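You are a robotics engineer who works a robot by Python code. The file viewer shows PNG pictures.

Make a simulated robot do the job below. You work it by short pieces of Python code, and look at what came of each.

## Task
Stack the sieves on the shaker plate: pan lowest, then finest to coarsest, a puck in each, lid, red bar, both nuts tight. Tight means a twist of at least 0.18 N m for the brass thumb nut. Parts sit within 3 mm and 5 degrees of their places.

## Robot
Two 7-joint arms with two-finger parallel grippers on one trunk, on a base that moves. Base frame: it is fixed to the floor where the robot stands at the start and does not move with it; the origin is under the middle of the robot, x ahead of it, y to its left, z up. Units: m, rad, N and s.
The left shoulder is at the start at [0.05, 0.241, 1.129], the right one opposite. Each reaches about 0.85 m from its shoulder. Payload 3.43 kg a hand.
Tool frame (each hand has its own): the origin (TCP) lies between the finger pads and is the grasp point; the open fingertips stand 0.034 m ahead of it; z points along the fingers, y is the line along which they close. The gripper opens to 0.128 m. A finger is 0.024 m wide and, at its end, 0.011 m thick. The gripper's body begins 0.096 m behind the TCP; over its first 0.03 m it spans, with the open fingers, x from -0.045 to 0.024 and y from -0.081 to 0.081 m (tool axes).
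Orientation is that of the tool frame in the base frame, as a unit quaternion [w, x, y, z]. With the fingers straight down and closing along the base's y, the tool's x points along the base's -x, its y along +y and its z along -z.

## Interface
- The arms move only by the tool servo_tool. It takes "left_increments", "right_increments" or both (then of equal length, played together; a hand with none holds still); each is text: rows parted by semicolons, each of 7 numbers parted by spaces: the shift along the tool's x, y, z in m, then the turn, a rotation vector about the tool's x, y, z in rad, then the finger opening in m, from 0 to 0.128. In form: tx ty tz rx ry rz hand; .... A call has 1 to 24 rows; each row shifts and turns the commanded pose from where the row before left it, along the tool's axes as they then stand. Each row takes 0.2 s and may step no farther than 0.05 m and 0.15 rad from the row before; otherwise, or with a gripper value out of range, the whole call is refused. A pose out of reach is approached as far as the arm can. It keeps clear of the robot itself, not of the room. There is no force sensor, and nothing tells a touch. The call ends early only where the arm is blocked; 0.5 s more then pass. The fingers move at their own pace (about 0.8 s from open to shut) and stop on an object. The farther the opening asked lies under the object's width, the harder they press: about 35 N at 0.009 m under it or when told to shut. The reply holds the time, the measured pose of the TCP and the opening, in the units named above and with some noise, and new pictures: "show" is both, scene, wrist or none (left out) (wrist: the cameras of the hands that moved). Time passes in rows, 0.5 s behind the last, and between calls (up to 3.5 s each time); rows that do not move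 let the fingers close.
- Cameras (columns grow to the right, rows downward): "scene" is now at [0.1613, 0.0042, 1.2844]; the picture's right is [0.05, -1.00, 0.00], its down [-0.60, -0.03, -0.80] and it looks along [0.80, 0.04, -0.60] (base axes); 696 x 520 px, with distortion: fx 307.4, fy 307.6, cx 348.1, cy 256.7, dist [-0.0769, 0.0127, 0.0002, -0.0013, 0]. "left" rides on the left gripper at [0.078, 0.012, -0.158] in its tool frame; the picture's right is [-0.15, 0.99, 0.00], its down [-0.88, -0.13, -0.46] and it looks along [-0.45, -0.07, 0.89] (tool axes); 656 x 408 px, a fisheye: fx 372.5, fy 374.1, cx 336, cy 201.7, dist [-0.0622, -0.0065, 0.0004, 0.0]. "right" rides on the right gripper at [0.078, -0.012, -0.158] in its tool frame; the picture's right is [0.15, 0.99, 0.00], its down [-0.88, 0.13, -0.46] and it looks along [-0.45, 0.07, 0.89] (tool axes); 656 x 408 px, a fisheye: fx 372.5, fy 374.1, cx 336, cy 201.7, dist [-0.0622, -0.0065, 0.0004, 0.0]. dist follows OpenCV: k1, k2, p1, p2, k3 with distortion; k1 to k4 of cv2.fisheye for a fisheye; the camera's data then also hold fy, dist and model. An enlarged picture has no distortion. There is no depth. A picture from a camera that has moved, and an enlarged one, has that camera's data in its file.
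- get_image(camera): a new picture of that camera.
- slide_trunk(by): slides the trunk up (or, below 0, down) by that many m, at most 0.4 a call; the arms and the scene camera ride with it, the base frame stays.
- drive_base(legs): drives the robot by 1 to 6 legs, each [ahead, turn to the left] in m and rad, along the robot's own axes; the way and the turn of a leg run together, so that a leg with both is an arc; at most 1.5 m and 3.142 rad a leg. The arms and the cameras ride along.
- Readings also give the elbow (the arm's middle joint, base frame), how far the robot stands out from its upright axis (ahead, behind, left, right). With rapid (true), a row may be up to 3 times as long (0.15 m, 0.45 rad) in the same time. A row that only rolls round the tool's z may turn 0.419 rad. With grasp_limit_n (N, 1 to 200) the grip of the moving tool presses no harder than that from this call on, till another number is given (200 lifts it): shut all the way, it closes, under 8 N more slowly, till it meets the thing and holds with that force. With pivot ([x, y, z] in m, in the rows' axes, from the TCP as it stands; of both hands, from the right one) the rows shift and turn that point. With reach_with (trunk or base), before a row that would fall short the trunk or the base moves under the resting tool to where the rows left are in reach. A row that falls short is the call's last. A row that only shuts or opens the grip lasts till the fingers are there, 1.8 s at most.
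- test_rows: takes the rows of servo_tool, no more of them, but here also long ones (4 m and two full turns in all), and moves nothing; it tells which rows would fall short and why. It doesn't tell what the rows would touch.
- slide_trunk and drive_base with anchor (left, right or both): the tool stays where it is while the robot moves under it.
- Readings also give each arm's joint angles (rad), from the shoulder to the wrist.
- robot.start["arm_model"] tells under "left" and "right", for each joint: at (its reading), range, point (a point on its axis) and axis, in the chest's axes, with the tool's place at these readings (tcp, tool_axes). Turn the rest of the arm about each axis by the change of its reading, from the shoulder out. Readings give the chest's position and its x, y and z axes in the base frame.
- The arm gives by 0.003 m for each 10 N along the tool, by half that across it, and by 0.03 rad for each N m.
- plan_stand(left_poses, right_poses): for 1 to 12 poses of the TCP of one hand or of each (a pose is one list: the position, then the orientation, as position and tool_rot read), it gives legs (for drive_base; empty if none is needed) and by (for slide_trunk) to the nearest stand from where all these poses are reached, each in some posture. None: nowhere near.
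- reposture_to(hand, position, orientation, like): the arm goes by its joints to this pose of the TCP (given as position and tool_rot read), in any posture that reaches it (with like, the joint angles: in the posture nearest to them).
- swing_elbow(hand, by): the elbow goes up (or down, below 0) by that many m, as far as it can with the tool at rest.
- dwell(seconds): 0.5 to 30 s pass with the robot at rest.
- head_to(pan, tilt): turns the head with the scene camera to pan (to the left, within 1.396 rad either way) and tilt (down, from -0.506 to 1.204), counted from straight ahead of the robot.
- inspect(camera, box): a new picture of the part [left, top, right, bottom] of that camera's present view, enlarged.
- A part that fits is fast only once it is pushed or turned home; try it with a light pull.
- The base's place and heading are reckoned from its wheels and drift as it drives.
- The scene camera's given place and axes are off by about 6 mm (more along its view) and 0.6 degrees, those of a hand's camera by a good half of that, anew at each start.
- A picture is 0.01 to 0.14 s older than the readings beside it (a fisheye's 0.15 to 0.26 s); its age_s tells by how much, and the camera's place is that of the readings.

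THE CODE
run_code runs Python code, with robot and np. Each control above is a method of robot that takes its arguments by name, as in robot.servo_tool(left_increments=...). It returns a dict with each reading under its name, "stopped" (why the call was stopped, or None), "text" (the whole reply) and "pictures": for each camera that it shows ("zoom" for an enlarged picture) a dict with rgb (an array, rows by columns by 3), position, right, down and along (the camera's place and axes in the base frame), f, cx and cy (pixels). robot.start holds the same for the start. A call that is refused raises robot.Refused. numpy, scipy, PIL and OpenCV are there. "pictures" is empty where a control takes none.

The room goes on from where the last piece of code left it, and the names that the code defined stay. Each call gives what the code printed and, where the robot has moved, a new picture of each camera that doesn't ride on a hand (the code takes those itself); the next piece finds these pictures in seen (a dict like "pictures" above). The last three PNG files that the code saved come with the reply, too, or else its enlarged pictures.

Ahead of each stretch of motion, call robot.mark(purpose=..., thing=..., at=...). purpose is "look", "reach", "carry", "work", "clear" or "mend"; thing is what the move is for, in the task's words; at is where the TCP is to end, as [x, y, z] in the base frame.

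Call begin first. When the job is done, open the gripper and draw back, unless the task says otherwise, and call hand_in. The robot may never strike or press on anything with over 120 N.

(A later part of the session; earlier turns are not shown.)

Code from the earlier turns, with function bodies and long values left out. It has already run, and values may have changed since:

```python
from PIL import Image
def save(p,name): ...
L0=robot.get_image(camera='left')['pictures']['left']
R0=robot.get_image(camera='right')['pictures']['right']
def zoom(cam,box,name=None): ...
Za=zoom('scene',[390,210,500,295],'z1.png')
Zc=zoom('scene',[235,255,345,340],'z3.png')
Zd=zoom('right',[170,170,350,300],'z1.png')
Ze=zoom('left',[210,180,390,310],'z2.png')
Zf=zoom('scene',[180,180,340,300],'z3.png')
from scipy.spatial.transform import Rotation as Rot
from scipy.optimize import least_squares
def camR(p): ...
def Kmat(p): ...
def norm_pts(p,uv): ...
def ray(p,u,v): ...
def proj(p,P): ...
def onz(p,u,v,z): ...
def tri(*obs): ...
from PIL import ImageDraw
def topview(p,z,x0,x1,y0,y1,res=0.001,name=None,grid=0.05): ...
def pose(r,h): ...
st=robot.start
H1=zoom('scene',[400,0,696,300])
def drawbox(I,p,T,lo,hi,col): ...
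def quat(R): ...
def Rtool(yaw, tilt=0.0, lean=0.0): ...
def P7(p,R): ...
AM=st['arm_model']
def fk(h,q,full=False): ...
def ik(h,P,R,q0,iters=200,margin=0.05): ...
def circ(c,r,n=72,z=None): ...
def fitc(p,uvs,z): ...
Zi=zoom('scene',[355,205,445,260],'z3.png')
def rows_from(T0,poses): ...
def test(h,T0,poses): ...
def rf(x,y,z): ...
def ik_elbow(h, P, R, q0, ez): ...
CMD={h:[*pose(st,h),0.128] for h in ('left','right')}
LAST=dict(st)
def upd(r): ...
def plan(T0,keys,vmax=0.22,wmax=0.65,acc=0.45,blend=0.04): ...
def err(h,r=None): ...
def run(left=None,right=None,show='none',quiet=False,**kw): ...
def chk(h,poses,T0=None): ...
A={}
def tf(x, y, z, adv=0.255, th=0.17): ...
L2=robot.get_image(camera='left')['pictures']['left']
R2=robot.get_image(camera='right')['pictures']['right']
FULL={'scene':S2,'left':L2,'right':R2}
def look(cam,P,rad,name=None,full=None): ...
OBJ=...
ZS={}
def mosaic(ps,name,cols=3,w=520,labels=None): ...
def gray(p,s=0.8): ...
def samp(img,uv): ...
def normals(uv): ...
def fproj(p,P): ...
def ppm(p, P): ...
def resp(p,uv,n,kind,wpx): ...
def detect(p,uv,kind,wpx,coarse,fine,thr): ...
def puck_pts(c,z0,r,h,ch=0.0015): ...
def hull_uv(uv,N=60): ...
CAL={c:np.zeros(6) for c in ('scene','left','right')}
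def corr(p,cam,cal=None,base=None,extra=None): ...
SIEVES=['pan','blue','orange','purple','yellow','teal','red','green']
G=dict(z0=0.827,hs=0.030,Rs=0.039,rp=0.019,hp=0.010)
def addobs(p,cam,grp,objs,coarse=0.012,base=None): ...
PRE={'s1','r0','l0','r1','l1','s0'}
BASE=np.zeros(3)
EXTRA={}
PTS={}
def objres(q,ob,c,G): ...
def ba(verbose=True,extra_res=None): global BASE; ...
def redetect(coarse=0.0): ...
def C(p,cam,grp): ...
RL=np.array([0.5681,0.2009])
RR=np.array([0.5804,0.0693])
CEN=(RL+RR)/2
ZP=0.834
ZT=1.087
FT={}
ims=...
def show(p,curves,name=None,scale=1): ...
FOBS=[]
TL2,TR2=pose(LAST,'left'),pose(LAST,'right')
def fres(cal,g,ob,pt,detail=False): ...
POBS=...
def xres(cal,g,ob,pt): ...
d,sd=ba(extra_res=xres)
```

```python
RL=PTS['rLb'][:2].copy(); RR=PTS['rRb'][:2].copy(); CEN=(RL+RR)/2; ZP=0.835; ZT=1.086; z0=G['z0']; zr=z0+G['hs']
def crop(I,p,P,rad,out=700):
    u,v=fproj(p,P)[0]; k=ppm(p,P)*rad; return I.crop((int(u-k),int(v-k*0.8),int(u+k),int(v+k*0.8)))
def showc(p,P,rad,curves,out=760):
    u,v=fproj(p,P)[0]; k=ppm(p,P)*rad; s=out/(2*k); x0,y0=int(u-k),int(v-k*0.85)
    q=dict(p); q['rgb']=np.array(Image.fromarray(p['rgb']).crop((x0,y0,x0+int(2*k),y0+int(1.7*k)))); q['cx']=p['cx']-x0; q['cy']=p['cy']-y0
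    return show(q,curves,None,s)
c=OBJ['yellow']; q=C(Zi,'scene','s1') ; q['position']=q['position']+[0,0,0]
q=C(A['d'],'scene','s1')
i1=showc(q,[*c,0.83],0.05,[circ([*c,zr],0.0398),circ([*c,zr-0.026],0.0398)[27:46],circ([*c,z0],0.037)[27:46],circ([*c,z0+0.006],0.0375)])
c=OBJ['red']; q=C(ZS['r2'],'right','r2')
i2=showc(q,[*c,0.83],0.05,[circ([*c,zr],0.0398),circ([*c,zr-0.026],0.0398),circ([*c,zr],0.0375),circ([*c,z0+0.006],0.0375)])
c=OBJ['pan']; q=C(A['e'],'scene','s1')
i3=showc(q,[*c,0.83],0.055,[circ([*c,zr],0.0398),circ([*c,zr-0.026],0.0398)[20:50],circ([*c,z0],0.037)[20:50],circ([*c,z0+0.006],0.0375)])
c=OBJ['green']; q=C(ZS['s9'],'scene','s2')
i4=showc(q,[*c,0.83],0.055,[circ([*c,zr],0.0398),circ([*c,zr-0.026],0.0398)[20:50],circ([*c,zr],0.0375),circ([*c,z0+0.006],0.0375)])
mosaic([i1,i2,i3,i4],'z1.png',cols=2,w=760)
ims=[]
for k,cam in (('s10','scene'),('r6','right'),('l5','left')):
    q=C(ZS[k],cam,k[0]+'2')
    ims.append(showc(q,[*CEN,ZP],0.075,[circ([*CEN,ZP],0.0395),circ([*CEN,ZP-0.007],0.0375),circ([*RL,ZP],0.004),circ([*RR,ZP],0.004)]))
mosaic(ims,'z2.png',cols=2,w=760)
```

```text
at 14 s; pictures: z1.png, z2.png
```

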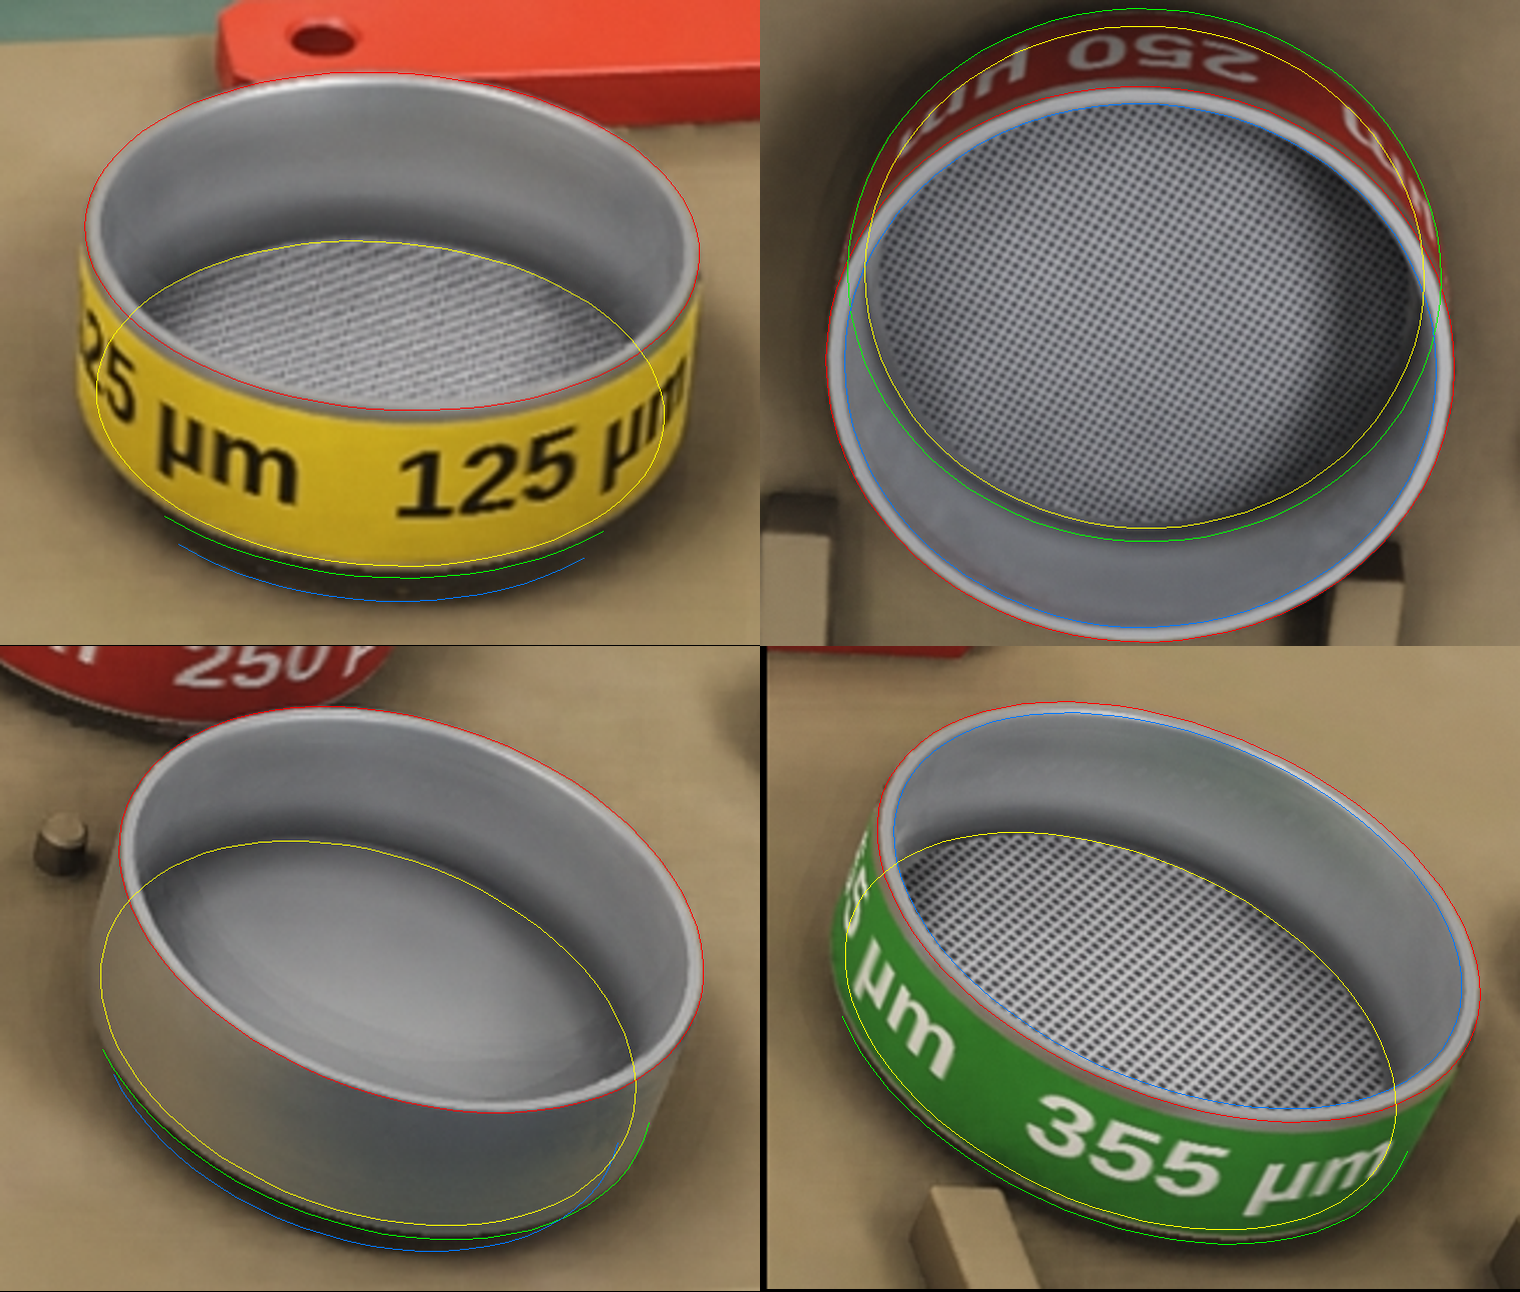

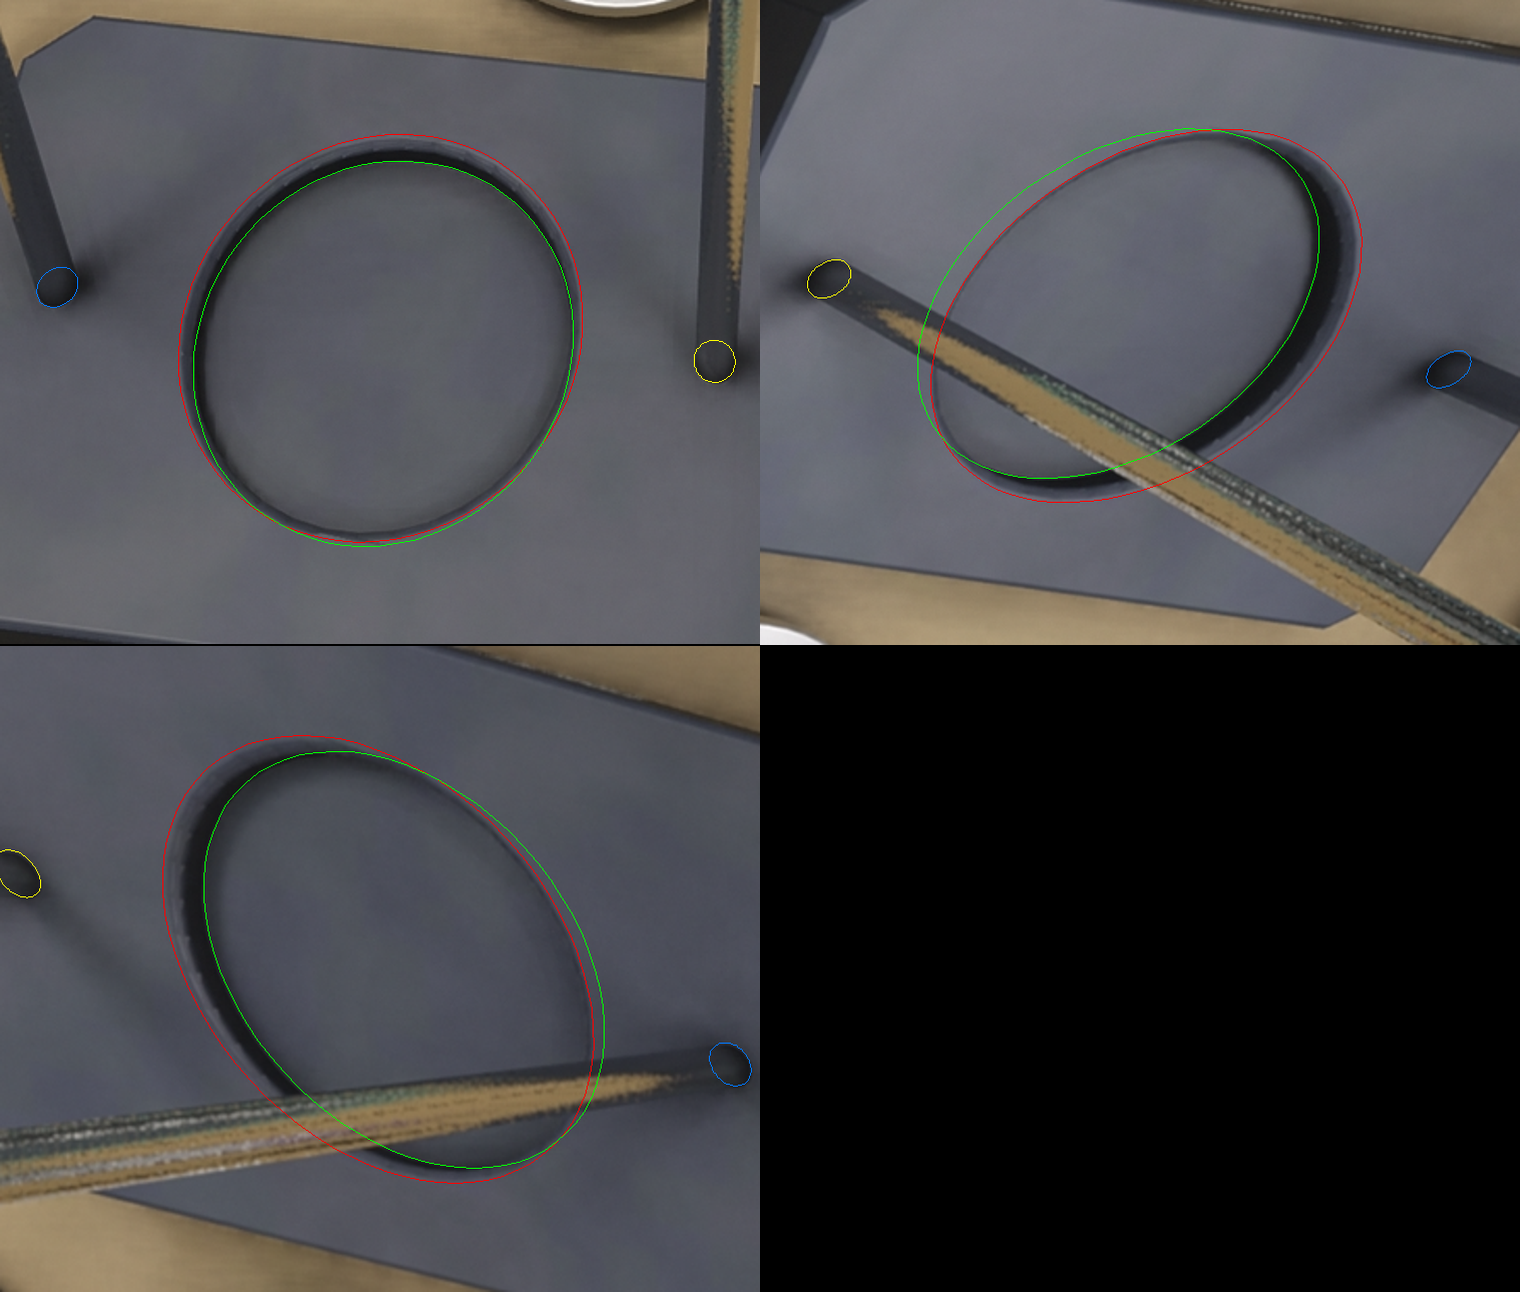

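```python
q=corr(H1,'scene'); p,R=pose(st,'right')
def tcirc(z,r,T): return circ([0,0,z],r)@T[1].T+T[0]
def tbox(lo,hi,T):
    a,b=np.array(lo),np.array(hi); idx=[(0,0,0),(1,0,0),(1,1,0),(0,1,0),(0,0,0),(0,0,1),(1,0,1),(1,0,0),(1,0,1),(1,1,1),(1,1,0),(1,1,1),(0,1,1),(0,1,0),(0,1,1),(0,0,1)]
    return np.array([[ (b if k[j] else a)[j] for j in range(3)] for k in idx])@T[1].T+T[0]
T=(p,R)
P,Rt,pts,axs=fk('right',st['right_joint angles'],True); pts=pts+np.array(st['chest position'])
show(q,[tcirc(-0.15,0.036,T),tcirc(-0.178,0.04,T),tcirc(-0.192,0.04,T),tbox([0.066,-0.028,-0.19],[0.108,0.008,-0.158],T),tbox([-0.03,-0.07,-0.148],[0.024,0.07,-0.105],T),pts[[3,5,6]]],'z1.png',1.8)
TRn=CMD['right'][:2]; TLn=CMD['left'][:2]
print('blue R',test('right',TRn,[([.75,0,1.0],Rtool(0),.1),([*OBJ['blue'],.90],Rtool(0),.1),([*OBJ['blue'],.863],Rtool(0),.1)]))
print('bar R',test('right',TRn,[([.8,-0.1,1.0],Rtool(-60),.1),([.9,-0.088,.88],Rtool(-85),.1),([.9,-0.088,.85],Rtool(-85),.1)]))
print('orange L',test('left',TLn,[([.75,0.3,1.0],Rtool(30),.1),([*OBJ['orange'],.863],Rtool(60),.1),([*OBJ['teal'],.863],Rtool(30),.1)]))
Zw=zoom('scene',[540,150,696,400],'z2.png')
```

```text
blue R every row is in reach
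bar R every row is in reach
orange L every row is in reach
at 14 s; pictures: scene, z1.png, z2.png
```

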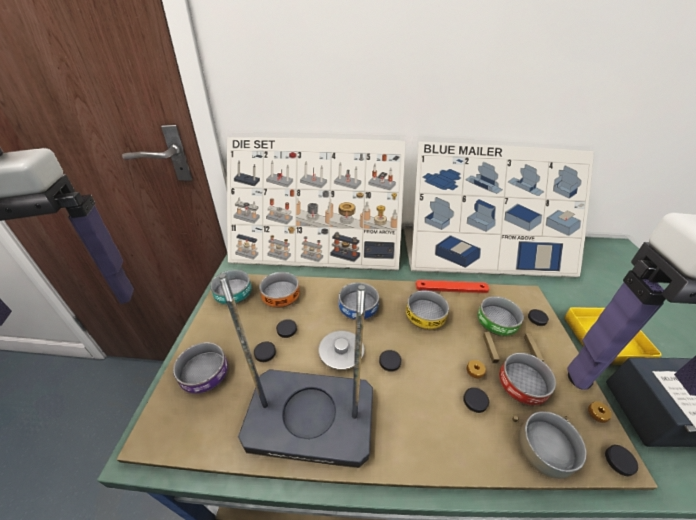

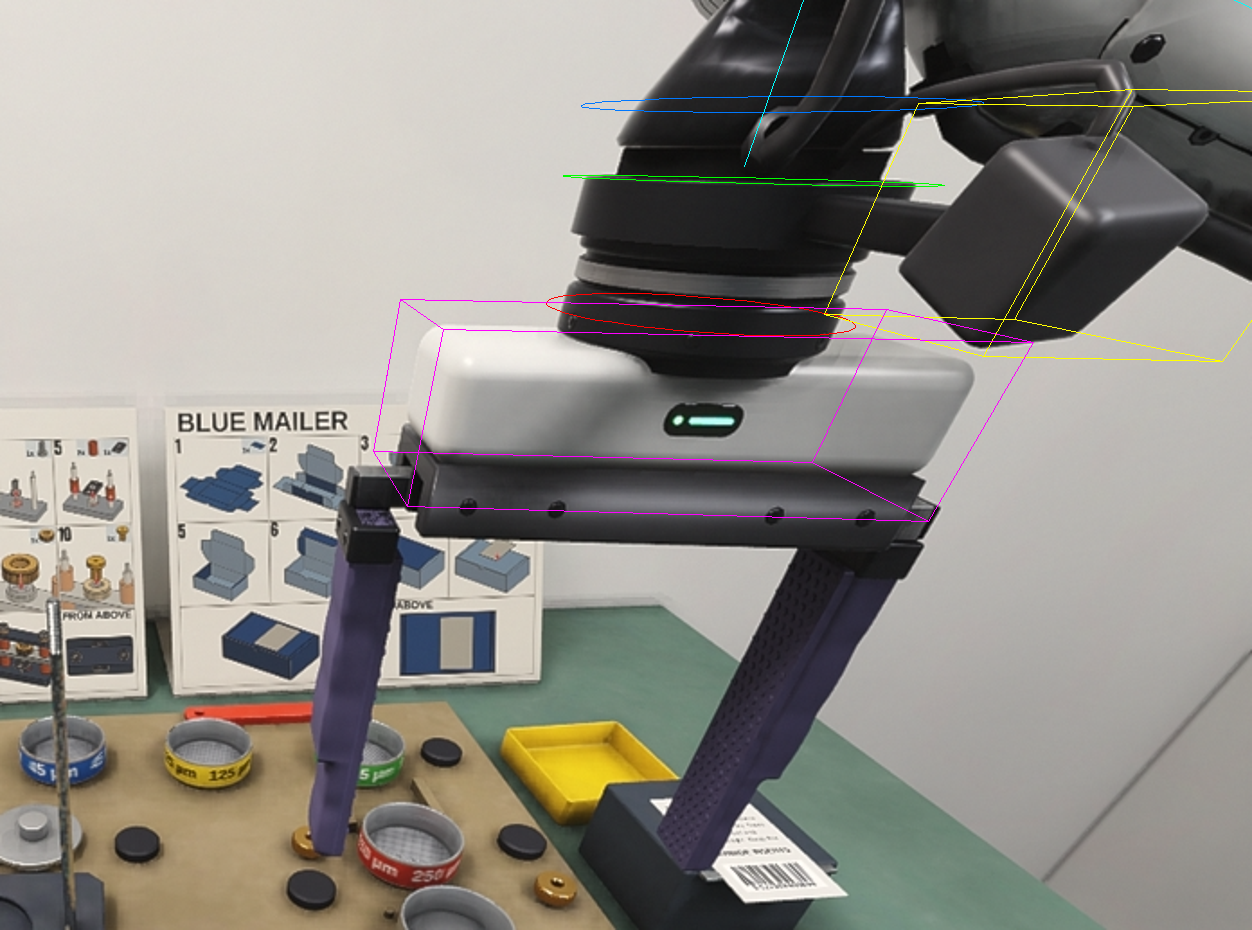

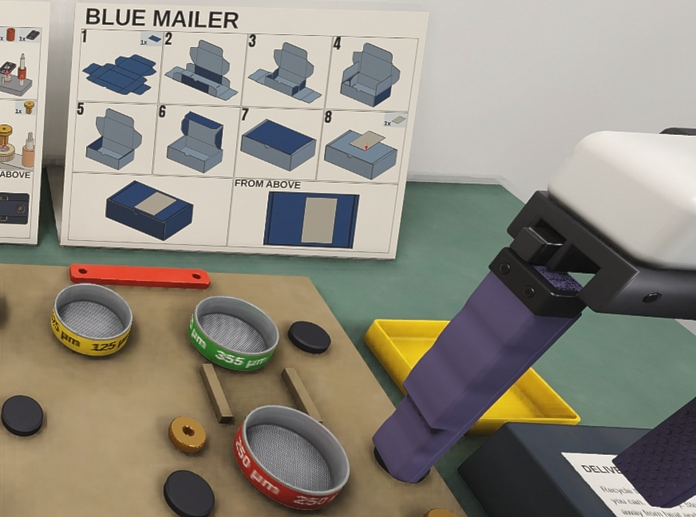

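```python
YP=5.0
tgt=[*OBJ['pan'],0.866]
robot.mark(purpose='reach',thing='pan',at=[float(x) for x in tgt])
pl=plan(CMD['right'],[dict(p=[*OBJ['pan'],0.93],R=Rtool(5),w=0.105),dict(p=tgt,v=0.12)])
r=run(right=pl)
def snap(cam):
    FULL[cam]=robot.get_image(camera=cam)['pictures'][cam]; return FULL[cam]
R3=snap('right'); save(R3,'z1.png')
ZS['r7']=look('right',[*OBJ['pan'],0.84],0.06)
q=corr(ZS['r7'],'right'); show(q,[circ([*OBJ['pan'],zr],0.04),circ([*OBJ['pan'],zr],0.0375)],'z2.png')
print(R3['position'],pose(r,'right')[0]+pose(r,'right')[1]@[0.078,-0.012,-0.158], r['chest position'])
```

```text
right rows 8 t 15.8 pos [0.5911, -0.2068, 0.8679] err mm [-0.4 -0.2  1.9] deg [ 0.   -0.11  0.16] w 0.1049 q [1.676, 1.225, -1.773, 2.3, -1.614, 1.47, -2.014] elbow [0.467, -0.4802, 1.1359]
[ 0.5142 -0.2259  1.0242] [ 0.5142 -0.2258  1.0257] [0.2223, 0.0157, 1.1245]
at 16 s; pictures: scene, z1.png, z2.png
```

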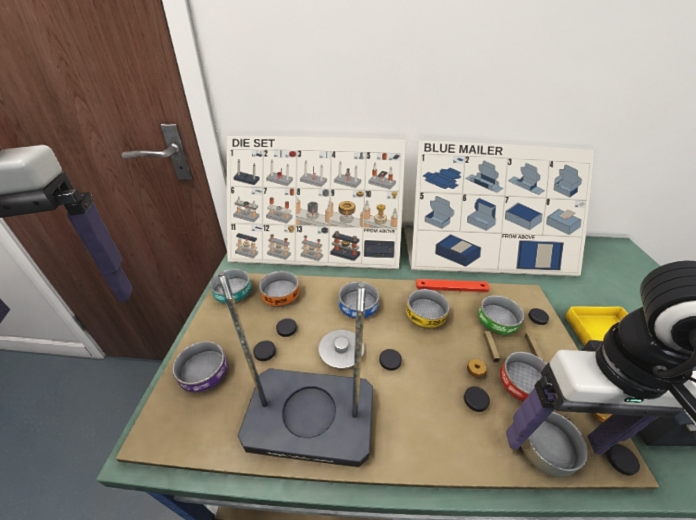

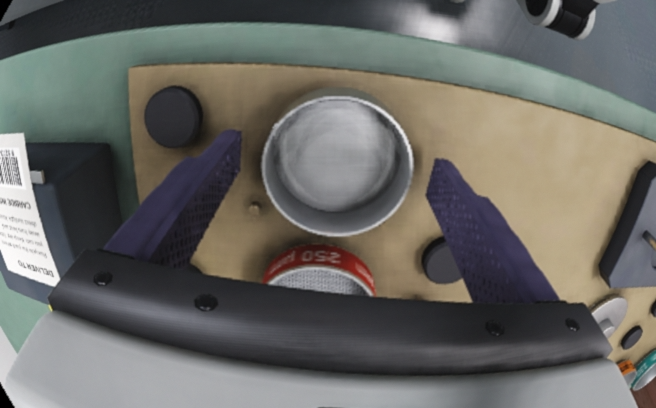

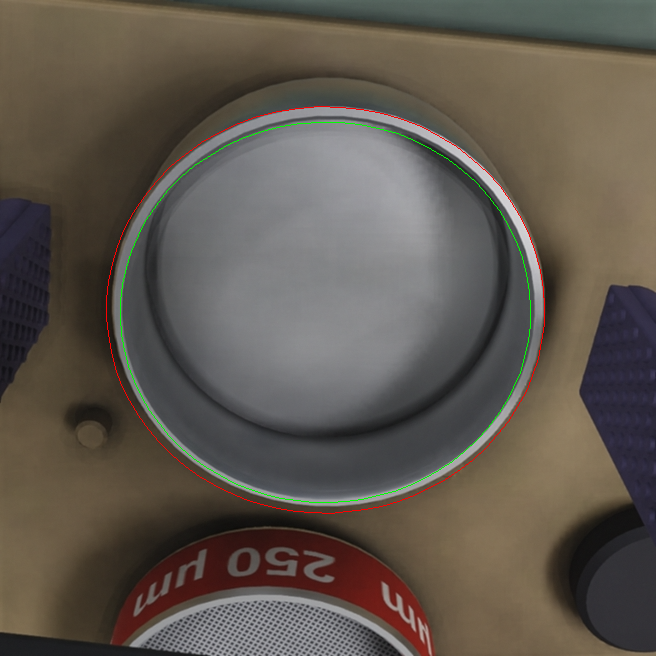

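```python
MOUNT={}
for h,pics,rs in (('left',[L0,L2],None),('right',[R0,R2],None)):
    Rt=np.array(AM[h]['tool_axes']).T; MOUNT[h]=(np.array([0.078,0.012 if h=='left' else -0.012,-0.158]),Rt.T@camR(pics[0])); print(h,MOUNT[h][1].T, Rt.T@(pics[0]['position']-np.array(st[h+'_position'])))
def toolpose(h,p):
    R=camR(p)@MOUNT[h][1].T; return p['position']-R@MOUNT[h][0],R
def now(h):
    T=toolpose(h,snap(h)); e=(T[0]-CMD[h][0])*1000; a=np.degrees(Rot.from_matrix(T[1]@CMD[h][1].T).as_rotvec())
    print(h,'settled',T[0],'err mm',e.round(1),'deg',a.round(2)); return T
T=now('right'); T=now('right'); T=now('left')
ZS['r8']=look('right',[*OBJ['pG'],0.82],0.035); ZS['r9']=look('right',[*OBJ['pD'],0.82],0.035)
ims=[addobs(ZS['r7'],'right','r3',['pan'],0.003),addobs(ZS['r8'],'right','r3',['pG'],0.003)]
d,sd=ba(extra_res=xres); print([x for x in d if x[0]=='r3']); print(fres(CAL,G,None,None,True)); print(PTS); print({k:np.round(v,4).tolist() for k,v in OBJ.items()}); print({k:(v*1000).round(1) for k,v in EXTRA.items()})
mosaic(ims,'z1.png',cols=2,w=656)
```

```text
left [[-0.1454  0.9894  0.001 ]
 [-0.8805 -0.1289 -0.4562]
 [-0.4512 -0.0672  0.8899]] [ 0.0782  0.0128 -0.1578]
right [[ 0.148   0.989  -0.0006]
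 [-0.88    0.1314 -0.4564]
 [-0.4513  0.0681  0.8898]] [ 0.0783 -0.0132 -0.1572]
right settled [ 0.5908 -0.2071  0.8662] err mm [-0.7 -0.5  0.2] deg [-0.06 -0.01  0.17]
right settled [ 0.5908 -0.2071  0.8662] err mm [-0.7 -0.5  0.2] deg [-0.06 -0.01  0.17]
left settled [0.5484 0.4179 1.0494] err mm [-0.7  1.2 -0.1] deg [-0.03  0.01  0.08]
cost 93.10245964363277
scene [-1.9  6.2  2.4 -3.2  5.8 -9.3] +- [0.6 0.8 1.1 1.  1.1 0.8]
left [-1.6  1.5 -2.  -4.   3.6  4.7] +- [0.3 0.5 1.1 1.4 1.1 0.9]
right [-0.4  3.4  4.8 -2.   1.8  4.5] +- [0.3 0.5 1.2 1.4 1.  1. ]
base [-0.0024  0.0016 -0.0043] {'z0': (np.float64(0.8127), np.float64(0.0011)), 'hs': (np.float64(0.0318), np.float64(0.0002)), 'Rs': (np.float64(0.0386), np.float64(0.0)), 'rp': (np.float64(0.0188), np.float64(0.0)), 'hp': (np.float64(0.0115), np.float64(0.0001)), 'dl': (np.float64(0.0013), np.float64(0.0003)), 'fx': (np.float64(0.0001), np.float64(0.0005)), 'fa': (np.float64(0.0119), np.float64(0.0001))}
[('r3', 'pan', 90, 0.52), ('r3', 'pG', 58, 0.3)]
[[-1.1, -0.2], [0.6, -0.0], [-0.1, -0.3], [0.1, 3.0], [-0.0, 2.4], [0.6, -5.2], [0.1, -1.8], [-0.4, 1.3], [-4.2, -1.2], [2.7, -5.7]]
{'rLt': array([0.5703, 0.2005, 1.0857]), 'rRt': array([0.5819, 0.0694, 1.0857]), 'rLb': array([0.5704, 0.2005, 0.8349]), 'rRb': array([0.5818, 0.0694, 0.8348])}
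{'purple': [0.6101, 0.3301], 'teal': [0.7989, 0.3735], 'orange': [0.8136, 0.2696], 'blue': [0.814, 0.1022], 'yellow': [0.8173, -0.0344], 'green': [0.8271, -0.1771], 'red': [0.6926, -0.1962], 'pan': [0.5911, -0.2066], 'pA': [0.7266, 0.2245], 'pB': [0.6691, 0.2446], 'pC': [0.6954, 0.0267], 'pD': [0.6482, -0.1127], 'pE': [0.8489, -0.2619], 'pF': [0.7165, -0.2977], 'pG': [0.5886, -0.3093], 'n1': [0.7, -0.112], 'n2': [0.652, -0.292], 'lid': [0.698, 0.117]}
{'l2': array([ 0.2, -0.2,  0.1,  0.1,  0.2,  0.2]), 'r0': array([ 0. , -0.2, -0. ,  0.2,  0. ,  0.1]), 'r2': array([ 0.2, -0. ,  0.4, -0.2,  0.3, -0.2]), 's1': array([ 0. ,  0. ,  0.1, -0.1, -0.1, -0.1]), 's2': array([ 0.1,  0.1, -0.1,  0.1,  0.3,  0. ]), 'l0': array([ 0.1,  0.1,  0. , -0.2,  0.1, -0.1]), 'r3': array([-0.3,  0.4, -0.4, -0.1, -0.4,  0.3])}
at 16 s; pictures: z1.png
```

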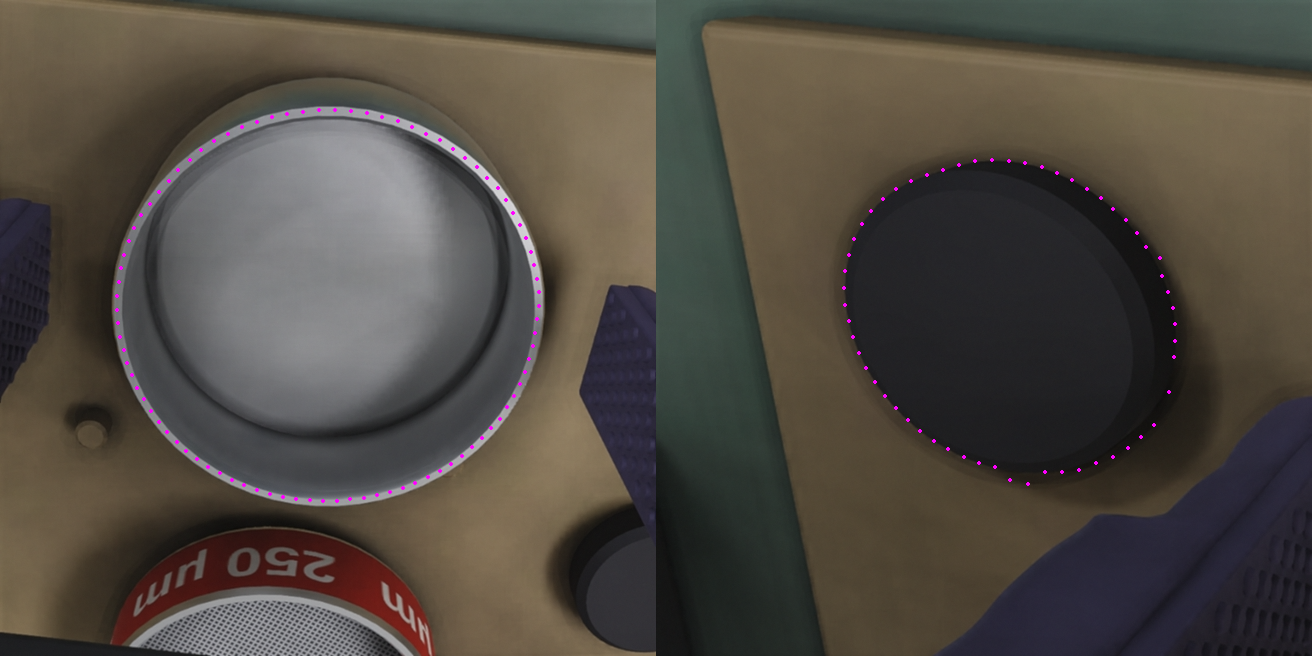

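```python
Ml=MOUNT['left'][1]; Mr=MOUNT['right'][1]; Fy=np.diag([1,-1,1.]); Fx=np.diag([-1,1,1.])
Ma=Rot.from_matrix([Ml,Fy@Mr@Fx]).mean().as_matrix()
MOUNT={'left':(np.array([0.0783,0.0125,-0.1576]),Ma),'right':(np.array([0.0783,-0.0125,-0.1576]),Fy@Ma@Fx)}
RL=PTS['rLb'][:2].copy(); RR=PTS['rRb'][:2].copy(); CEN=(RL+RR)/2; z0=G['z0']; zr=z0+G['hs']
def sync(h):
    T=now(h); CMD[h][0],CMD[h][1]=T; return T
def boxpts(lo,hi,s=0.006):
    g=[np.linspace(a,b,max(2,int(np.ceil((b-a)/s))+1)) for a,b in zip(lo,hi)]; return np.stack(np.meshgrid(*g),-1).reshape(-1,3)
def handpts(h,w,held=None):
    s=1 if h=='left' else -1
    P=[boxpts([-0.045,-0.081,-0.15],[0.024,0.081,-0.096],0.008),boxpts([0.03,-0.008,-0.18],[0.07,0.008,-0.165]),boxpts([0.064,min(-0.003*s,0.027*s),-0.19],[0.104,max(-0.003*s,0.027*s),-0.156])]
    P+=[circ([0,0,z],0.038,24) for z in np.arange(-0.27,-0.149,0.01)]
    for k in (-1,1):
        P.append(boxpts([-0.012,min(k*w/2,k*(w/2+0.014)),0.0],[0.012,max(k*w/2,k*(w/2+0.014)),0.034]))
        P.append(boxpts([-0.013,min(k*w/2,k*(w/2+0.021)),-0.096],[0.013,max(k*w/2,k*(w/2+0.021)),0.0]))
    if held is not None: P.append(held)
    return np.vstack(P)
def cylpts(r,z1,z2): return np.vstack([circ([0,0,z],r,36) for z in np.linspace(z1,z2,3)])
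STACK=[ZP]
def clear(h,poses,held=None,skip=()):
    out={}; prev=CMD[h]
    for (p2,R2,w) in poses:
        for s in (0.33,0.66,1):
            p=prev[0]+(p2-prev[0])*s; R=prev[1]@Rot.from_rotvec(s*Rot.from_matrix(prev[1].T@R2).as_rotvec()).as_matrix()
            X=handpts(h,max(w,prev[2]) if held is None else w,held)@R.T+p
            obs={'rodL':(RL,0.004,ZT),'rodR':(RR,0.004,ZT),'stack':(CEN,0.04,STACK[0])}
            obs.update({k:(np.array(v[:2]),0.04 if k in SIEVES+['lid'] else 0.019,z0+(0.032 if k in SIEVES+['lid'] else 0.012)) for k,v in OBJ.items() if k not in DONE})
            for k,(c,r,zt) in obs.items():
                if k in skip: continue
                a=np.linalg.norm(X[:,:2]-c,axis=1)-r; b=X[:,2]-zt
                d=np.where((a<0)&(b<0),np.maximum(a,b),np.hypot(np.maximum(a,0),np.maximum(b,0))).min(); out[k]=min(out.get(k,9),d)
        prev=(p2,R2,w)
    return {k:round(v*1000) for k,v in out.items() if v<0.035}
DONE=set()
FW=np.array([np.cos(np.radians(YP)),np.sin(np.radians(YP))]); LW=np.array([-FW[1],FW[0]])
def PL(f,l,z): return np.r_[CEN+f*FW+l*LW,z]
def grip(h,w,**kw):
    return run(**{h:[(CMD[h][0],CMD[h][1],w)]},**kw)
sync('right')
robot.mark(purpose='reach',thing='pan',at=[float(x) for x in CMD['right'][0]])
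r=grip('right',0.074)
def fitrim(p,cam,c0,z=None,Rs=None,coarse=0.004,mask=None,free_tilt=False):
    """fit a level rim (ridge) in a picture; returns centre (x,y,z)"""
    Rs=Rs or G['Rs']; q=corr(p,cam); gray(p); c=np.array(c0,float)
    for it,co in enumerate((coarse,0,0)):
        k=ppm(q,c); uv=fproj(q,circ(c,Rs,120)[:-1]); pts,n=detect(p,uv,'ridge',max(2,0.0012*k),int(co*k),max(3,(0.0015 if it==0 else 0.0008)*k),4)
        if mask is not None: m=mask(pts); pts,n=pts[m],n[m]
        f=lambda x:((n@fproj(q,circ([x[0],x[1],x[2] if z is None else z],Rs,240)).T).max(1)-np.sum(n*pts,1))/k*1000
        s=least_squares(f,c,loss='cauchy',f_scale=0.12,x_scale=0.001); c=s.x.copy()
        if z is not None: c[2]=z
    return c,len(pts),float(np.median(np.abs(s.fun))),pts
def inhand(h,dz,name=None):
    T=now(h); c0=T[0]+T[1]@[0,0,dz]; Z=look(h,c0,0.055); c,n,e,pts=fitrim(Z,h,c0)
    loc=T[1].T@(c-T[0]); c2=fitrim(Z,h,c,z=c0[2],coarse=0)[0]
    print('rim in tool mm',(loc*1000).round(1),'with z fixed',(T[1].T@(c2-T[0])*1000).round(1),n,round(e,2),'world',c)
    if name: show(corr(Z,h),[circ(c,G['Rs'])],name)
    return loc,T
loc,T=inhand('right',CMD['right'][0][2]-zr,'z1.png')
YR=YP-68
held=cylpts(0.04,0.021,0.054)
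p=CMD['right'][0]
pl=plan(CMD['right'],[dict(p=p+[0,0,0.06],b=0.03),dict(p=PL(0.075,-0.17,1.012),R=Rtool(-35),b=0.06),dict(p=PL(0.105,-0.02,1.012),R=Rtool(YR),b=0.06),dict(p=PL(0,0,1.012),v=0.15)])
print(len(pl),clear('right',pl,held,skip=['pan']),chk('right',pl))
```

```text
right settled [ 0.5911 -0.2065  0.8666] err mm [-0.4  0.1  0.6] deg [-0.07 -0.02  0.24]
right rows 1 t 16.5 pos [0.591, -0.2068, 0.8679] err mm [-0.1 -0.3  1.3] deg [ 0.07 -0.09 -0.09] w 0.0802 q [1.676, 1.227, -1.773, 2.3, -1.614, 1.47, -2.014] elbow [0.467, -0.4802, 1.1359]
right settled [ 0.591  -0.2064  0.8665] err mm [-0.1  0.1 -0.1] deg [-0.01 -0.01 -0.01]
rim in tool mm [-0.7  0.2 22.3] with z fixed [-0.7  0.2 22.2] 120 0.06 world [ 0.5917 -0.2062  0.8442]
16 {'rodL': 22, 'rodR': 18, 'red': 22, 'pG': 34} every row is in reach
at 17 s; pictures: scene, z1.png
```

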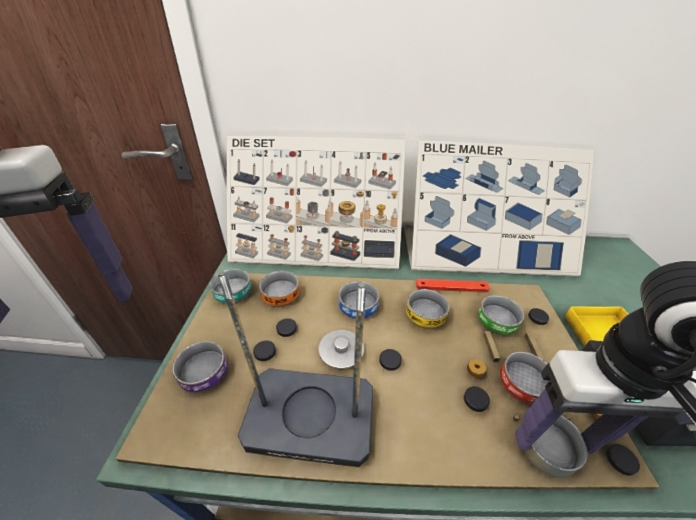

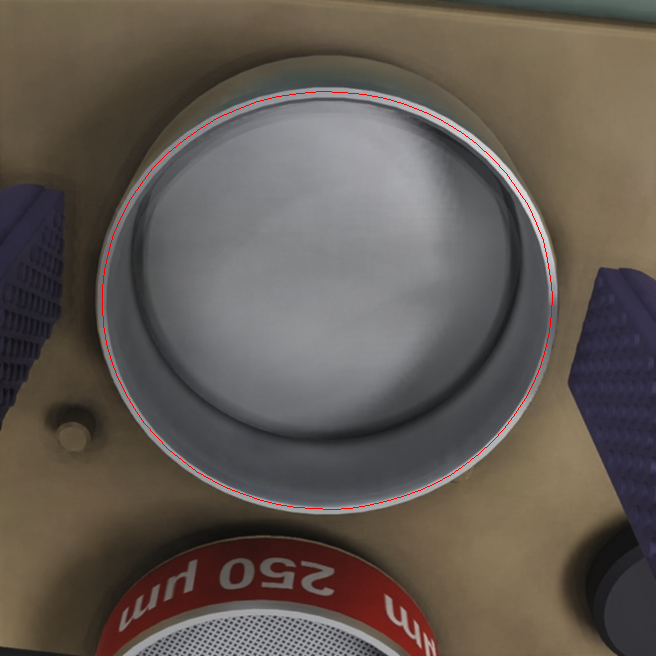

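```python
loc,T=inhand('right',CMD['right'][0][2]-zr,'z1.png')
robot.mark(purpose='carry',thing='pan',at=[float(x) for x in PL(0,0,0.8825)])
r=run(right=pl)
```

```text
right settled [ 0.591  -0.2064  0.8665] err mm [-0.1  0.1 -0.1] deg [-0.01 -0.01 -0.01]
rim in tool mm [-0.7  0.2 22.3] with z fixed [-0.7  0.2 22.2] 120 0.07 world [ 0.5917 -0.2062  0.8442]
right rows 16 t 20.2 pos [0.5768, 0.1342, 1.0129] err mm [ 0.7 -0.7  0.9] deg [ 0.26 -0.02 -0.18] w 0.0802 q [1.97, 0.044, -1.607, 1.581, -1.173, 1.545, -0.367] elbow [0.5888, -0.1694, 1.2451]
at 20 s; pictures: scene, z1.png
```

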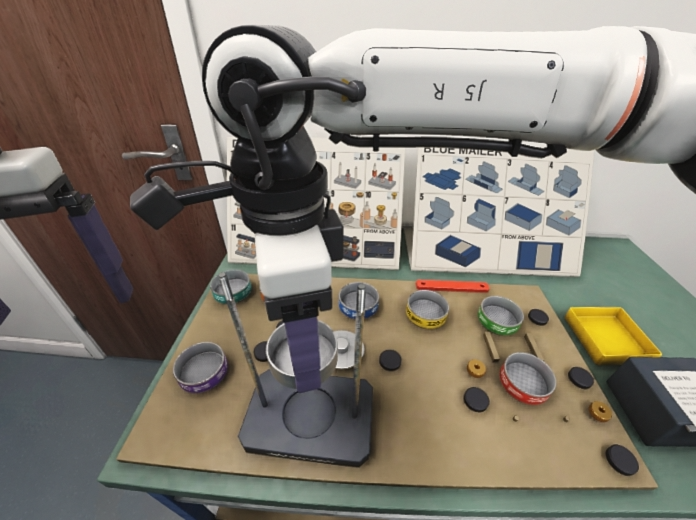

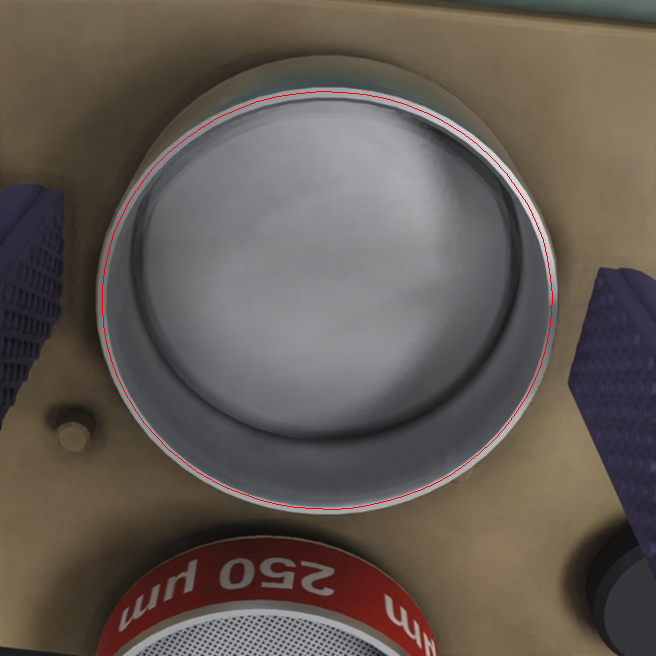

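```python
loc,T=inhand('right',0.0223)
save(FULL['right'],'z1.png'); snap('scene')
Z=zoom('scene',[100,0,560,400]); q=corr(Z,'scene')
show(q,[tbox([-0.045,-0.081,-0.15],[0.024,0.081,-0.096],T),tbox([0.064,-0.027,-0.19],[0.104,0.003,-0.156],T),circ([*RL,ZT],0.004),circ([*RR,ZT],0.004)],'z2.png',1.6)
```

```text
right settled [0.5764 0.1321 1.013 ] err mm [ 0.4 -2.9  1. ] deg [ 0.27 -0.01 -0.24]
rim in tool mm [-1.1 -0.1 23. ] with z fixed [-1.  -0.2 22.3] 117 0.07 world [0.5768 0.1311 0.99  ]
at 20 s; pictures: z1.png, z2.png
```

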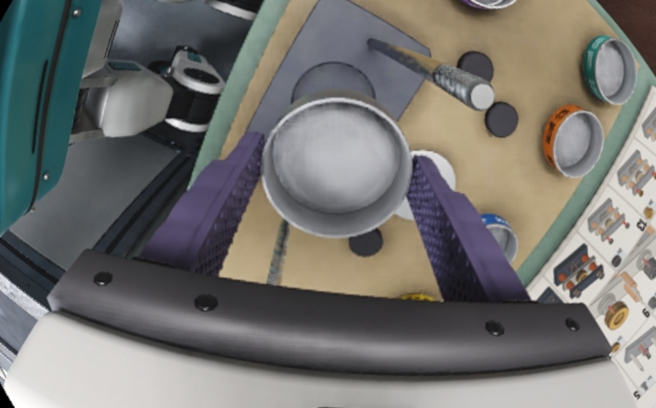

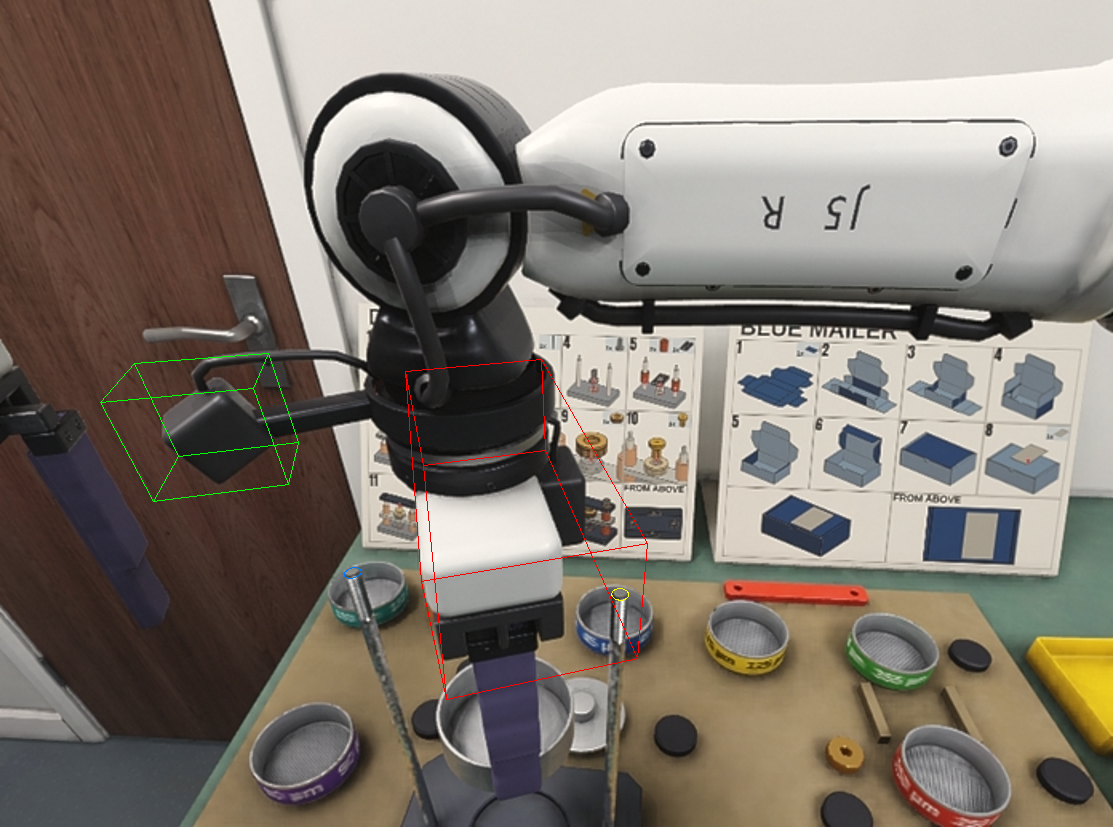

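```python
p_,R_=pose(LAST,'right'); print('cam from reading',p_+R_@MOUNT['right'][0],'picture',FULL['right']['position'],LAST['right_tool_rot'],LAST['chest position'],LAST['chest axes'],LAST['robot x, y, heading'])
def fkw(h,r):
    P,Rt=fk(h,r[h+'_joint angles']); B=np.array(r['chest axes']).T; return B@P+r['chest position'],B@Rt
print('fk',fkw('right',LAST)[0])
ZS['r10']=look('right',[*CEN,ZP]+np.array([0,0.04,0]),0.08); ZS['r11']=look('right',[*RL,ZT],0.015); ZS['r12']=look('right',[0.70,0.235,0.82],0.065); ZS['r13']=look('right',[0.81,0.32,0.84],0.11)
ims=[]
for k in ('r10','r11','r12','r13'):
    q=corr(ZS[k],'right')
    ims.append(show(q,[circ([*CEN,ZP],0.039),circ([*RL,ZP],0.004),circ([*RL,ZT],0.004),circ([*OBJ['orange'],zr],0.04),circ([*OBJ['teal'],zr],0.04),circ([*OBJ['pA'],z0+0.0115],0.0173),circ([*OBJ['pB'],z0+0.0115],0.0173)]))
mosaic(ims,'z1.png',cols=2,w=656)
```

```text
cam from reading [0.5303 0.1977 1.1708] picture [0.53   0.1956 1.1709] [-0.001, 0.524, 0.852, 0.002] [0.2218, 0.017, 1.1263] [[0.9896, 0.1439, 0.0], [-0.1439, 0.9896, 0.0], [0.0, 0.0, 1.0]] [0.2223, 0.0187, 0.145]
fk [0.5772 0.1347 1.0121]
at 20 s; pictures: z1.png
```

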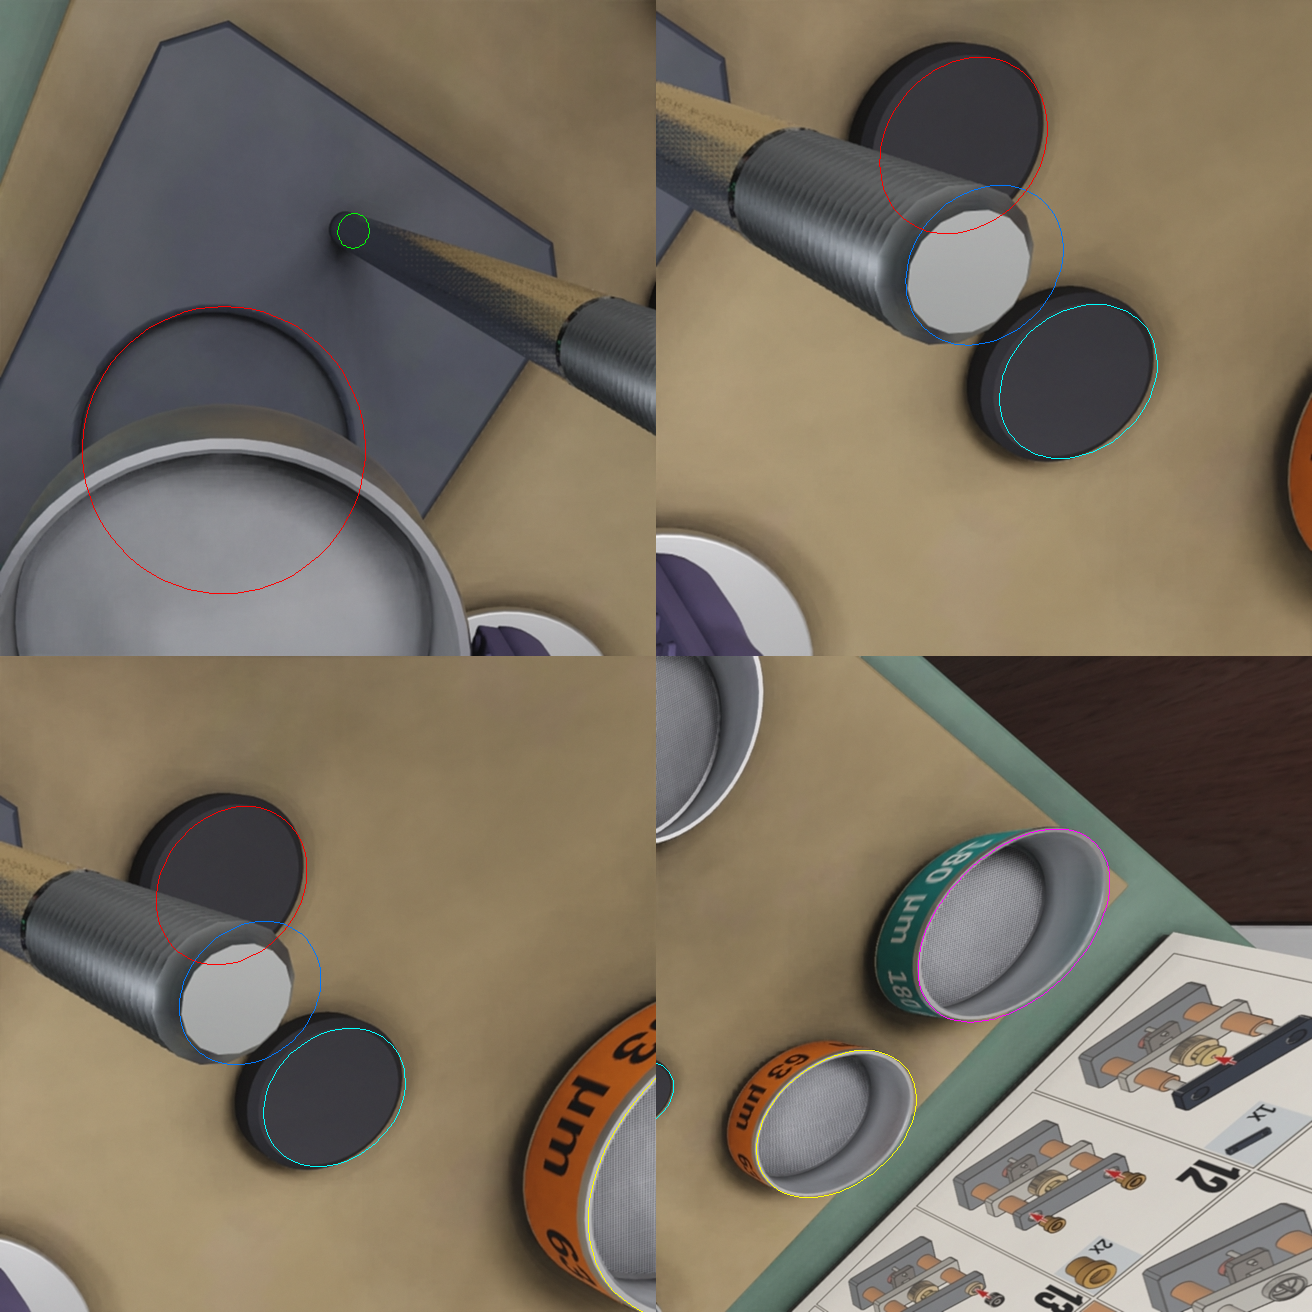

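```python
robot.mark(purpose='carry',thing='pan',at=[float(x) for x in PL(0,0,0.8825)])
r=upd(robot.swing_elbow(hand='right',by=0.06)); print(r['text'])
T=now('right')
pl=plan(CMD['right'],[dict(p=PL(0,0,0.935),v=0.12)]); print(clear('right',pl,held,skip=['pan']))
r=run(right=pl+[pl[-1]])
T=now('right'); snap('scene')
Z=zoom('scene',[130,100,530,450]); q=corr(Z,'scene')
show(q,[tbox([0.064,-0.027,-0.19],[0.104,0.003,-0.156],T),circ([*RL,ZT],0.004),circ([*RR,ZT],0.004)],'z2.png',1.6); save(FULL['right'],'z1.png')
```

```text
time_s: 21.1
left_position: [0.5488, 0.4169, 1.0493]
left_tool_rot: [0.001, -0.244, 0.97, 0.0]
left_width: 0.1279
left_joint angles: [2.381, 1.203, -2.0, 1.925, 1.944, -1.789, 1.051]
left_elbow: [0.2901, 0.5557, 1.2129]
right_position: [0.5772, 0.1337, 1.0108]
right_tool_rot: [-0.001, 0.524, 0.852, 0.002]
right_width: 0.0802
right_joint angles: [2.224, -0.003, -1.881, 1.58, -0.895, 1.314, -0.504]
right_elbow: [0.5491, -0.1619, 1.3098]
trunk travel left (down, up): [-0.299, 0.102]
robot x, y, heading: [0.2223, 0.0187, 0.145]
stands out: [0.438, 0.28, 0.592, 0.296]
chest position: [0.2216, 0.0171, 1.1261]
chest axes: [[0.9896, 0.144, 0.0003], [-0.144, 0.9896, -0.0001], [-0.0003, 0.0001, 1.0]]
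head pan, tilt: [0.045, 0.649]
right settled [0.5779 0.1338 1.0119] err mm [ 1.8 -1.1 -0.1] deg [ 0.31  0.01 -0.27]
{'rodL': 19, 'rodR': 12}
right rows 6 t 22.4 pos [0.5789, 0.1345, 0.9345] err mm [ 2.8 -0.4 -0.5] deg [ 0.26 -0.02 -0.18] w 0.0802 q [2.121, -0.044, -1.988, 1.646, -1.004, 1.15, -0.447] elbow [0.5675, -0.147, 1.2826]
right settled [0.5785 0.1326 0.9348] err mm [ 2.4 -2.3 -0.2] deg [ 0.23 -0.05 -0.18]
at 22 s; pictures: scene, z2.png, z1.png
```

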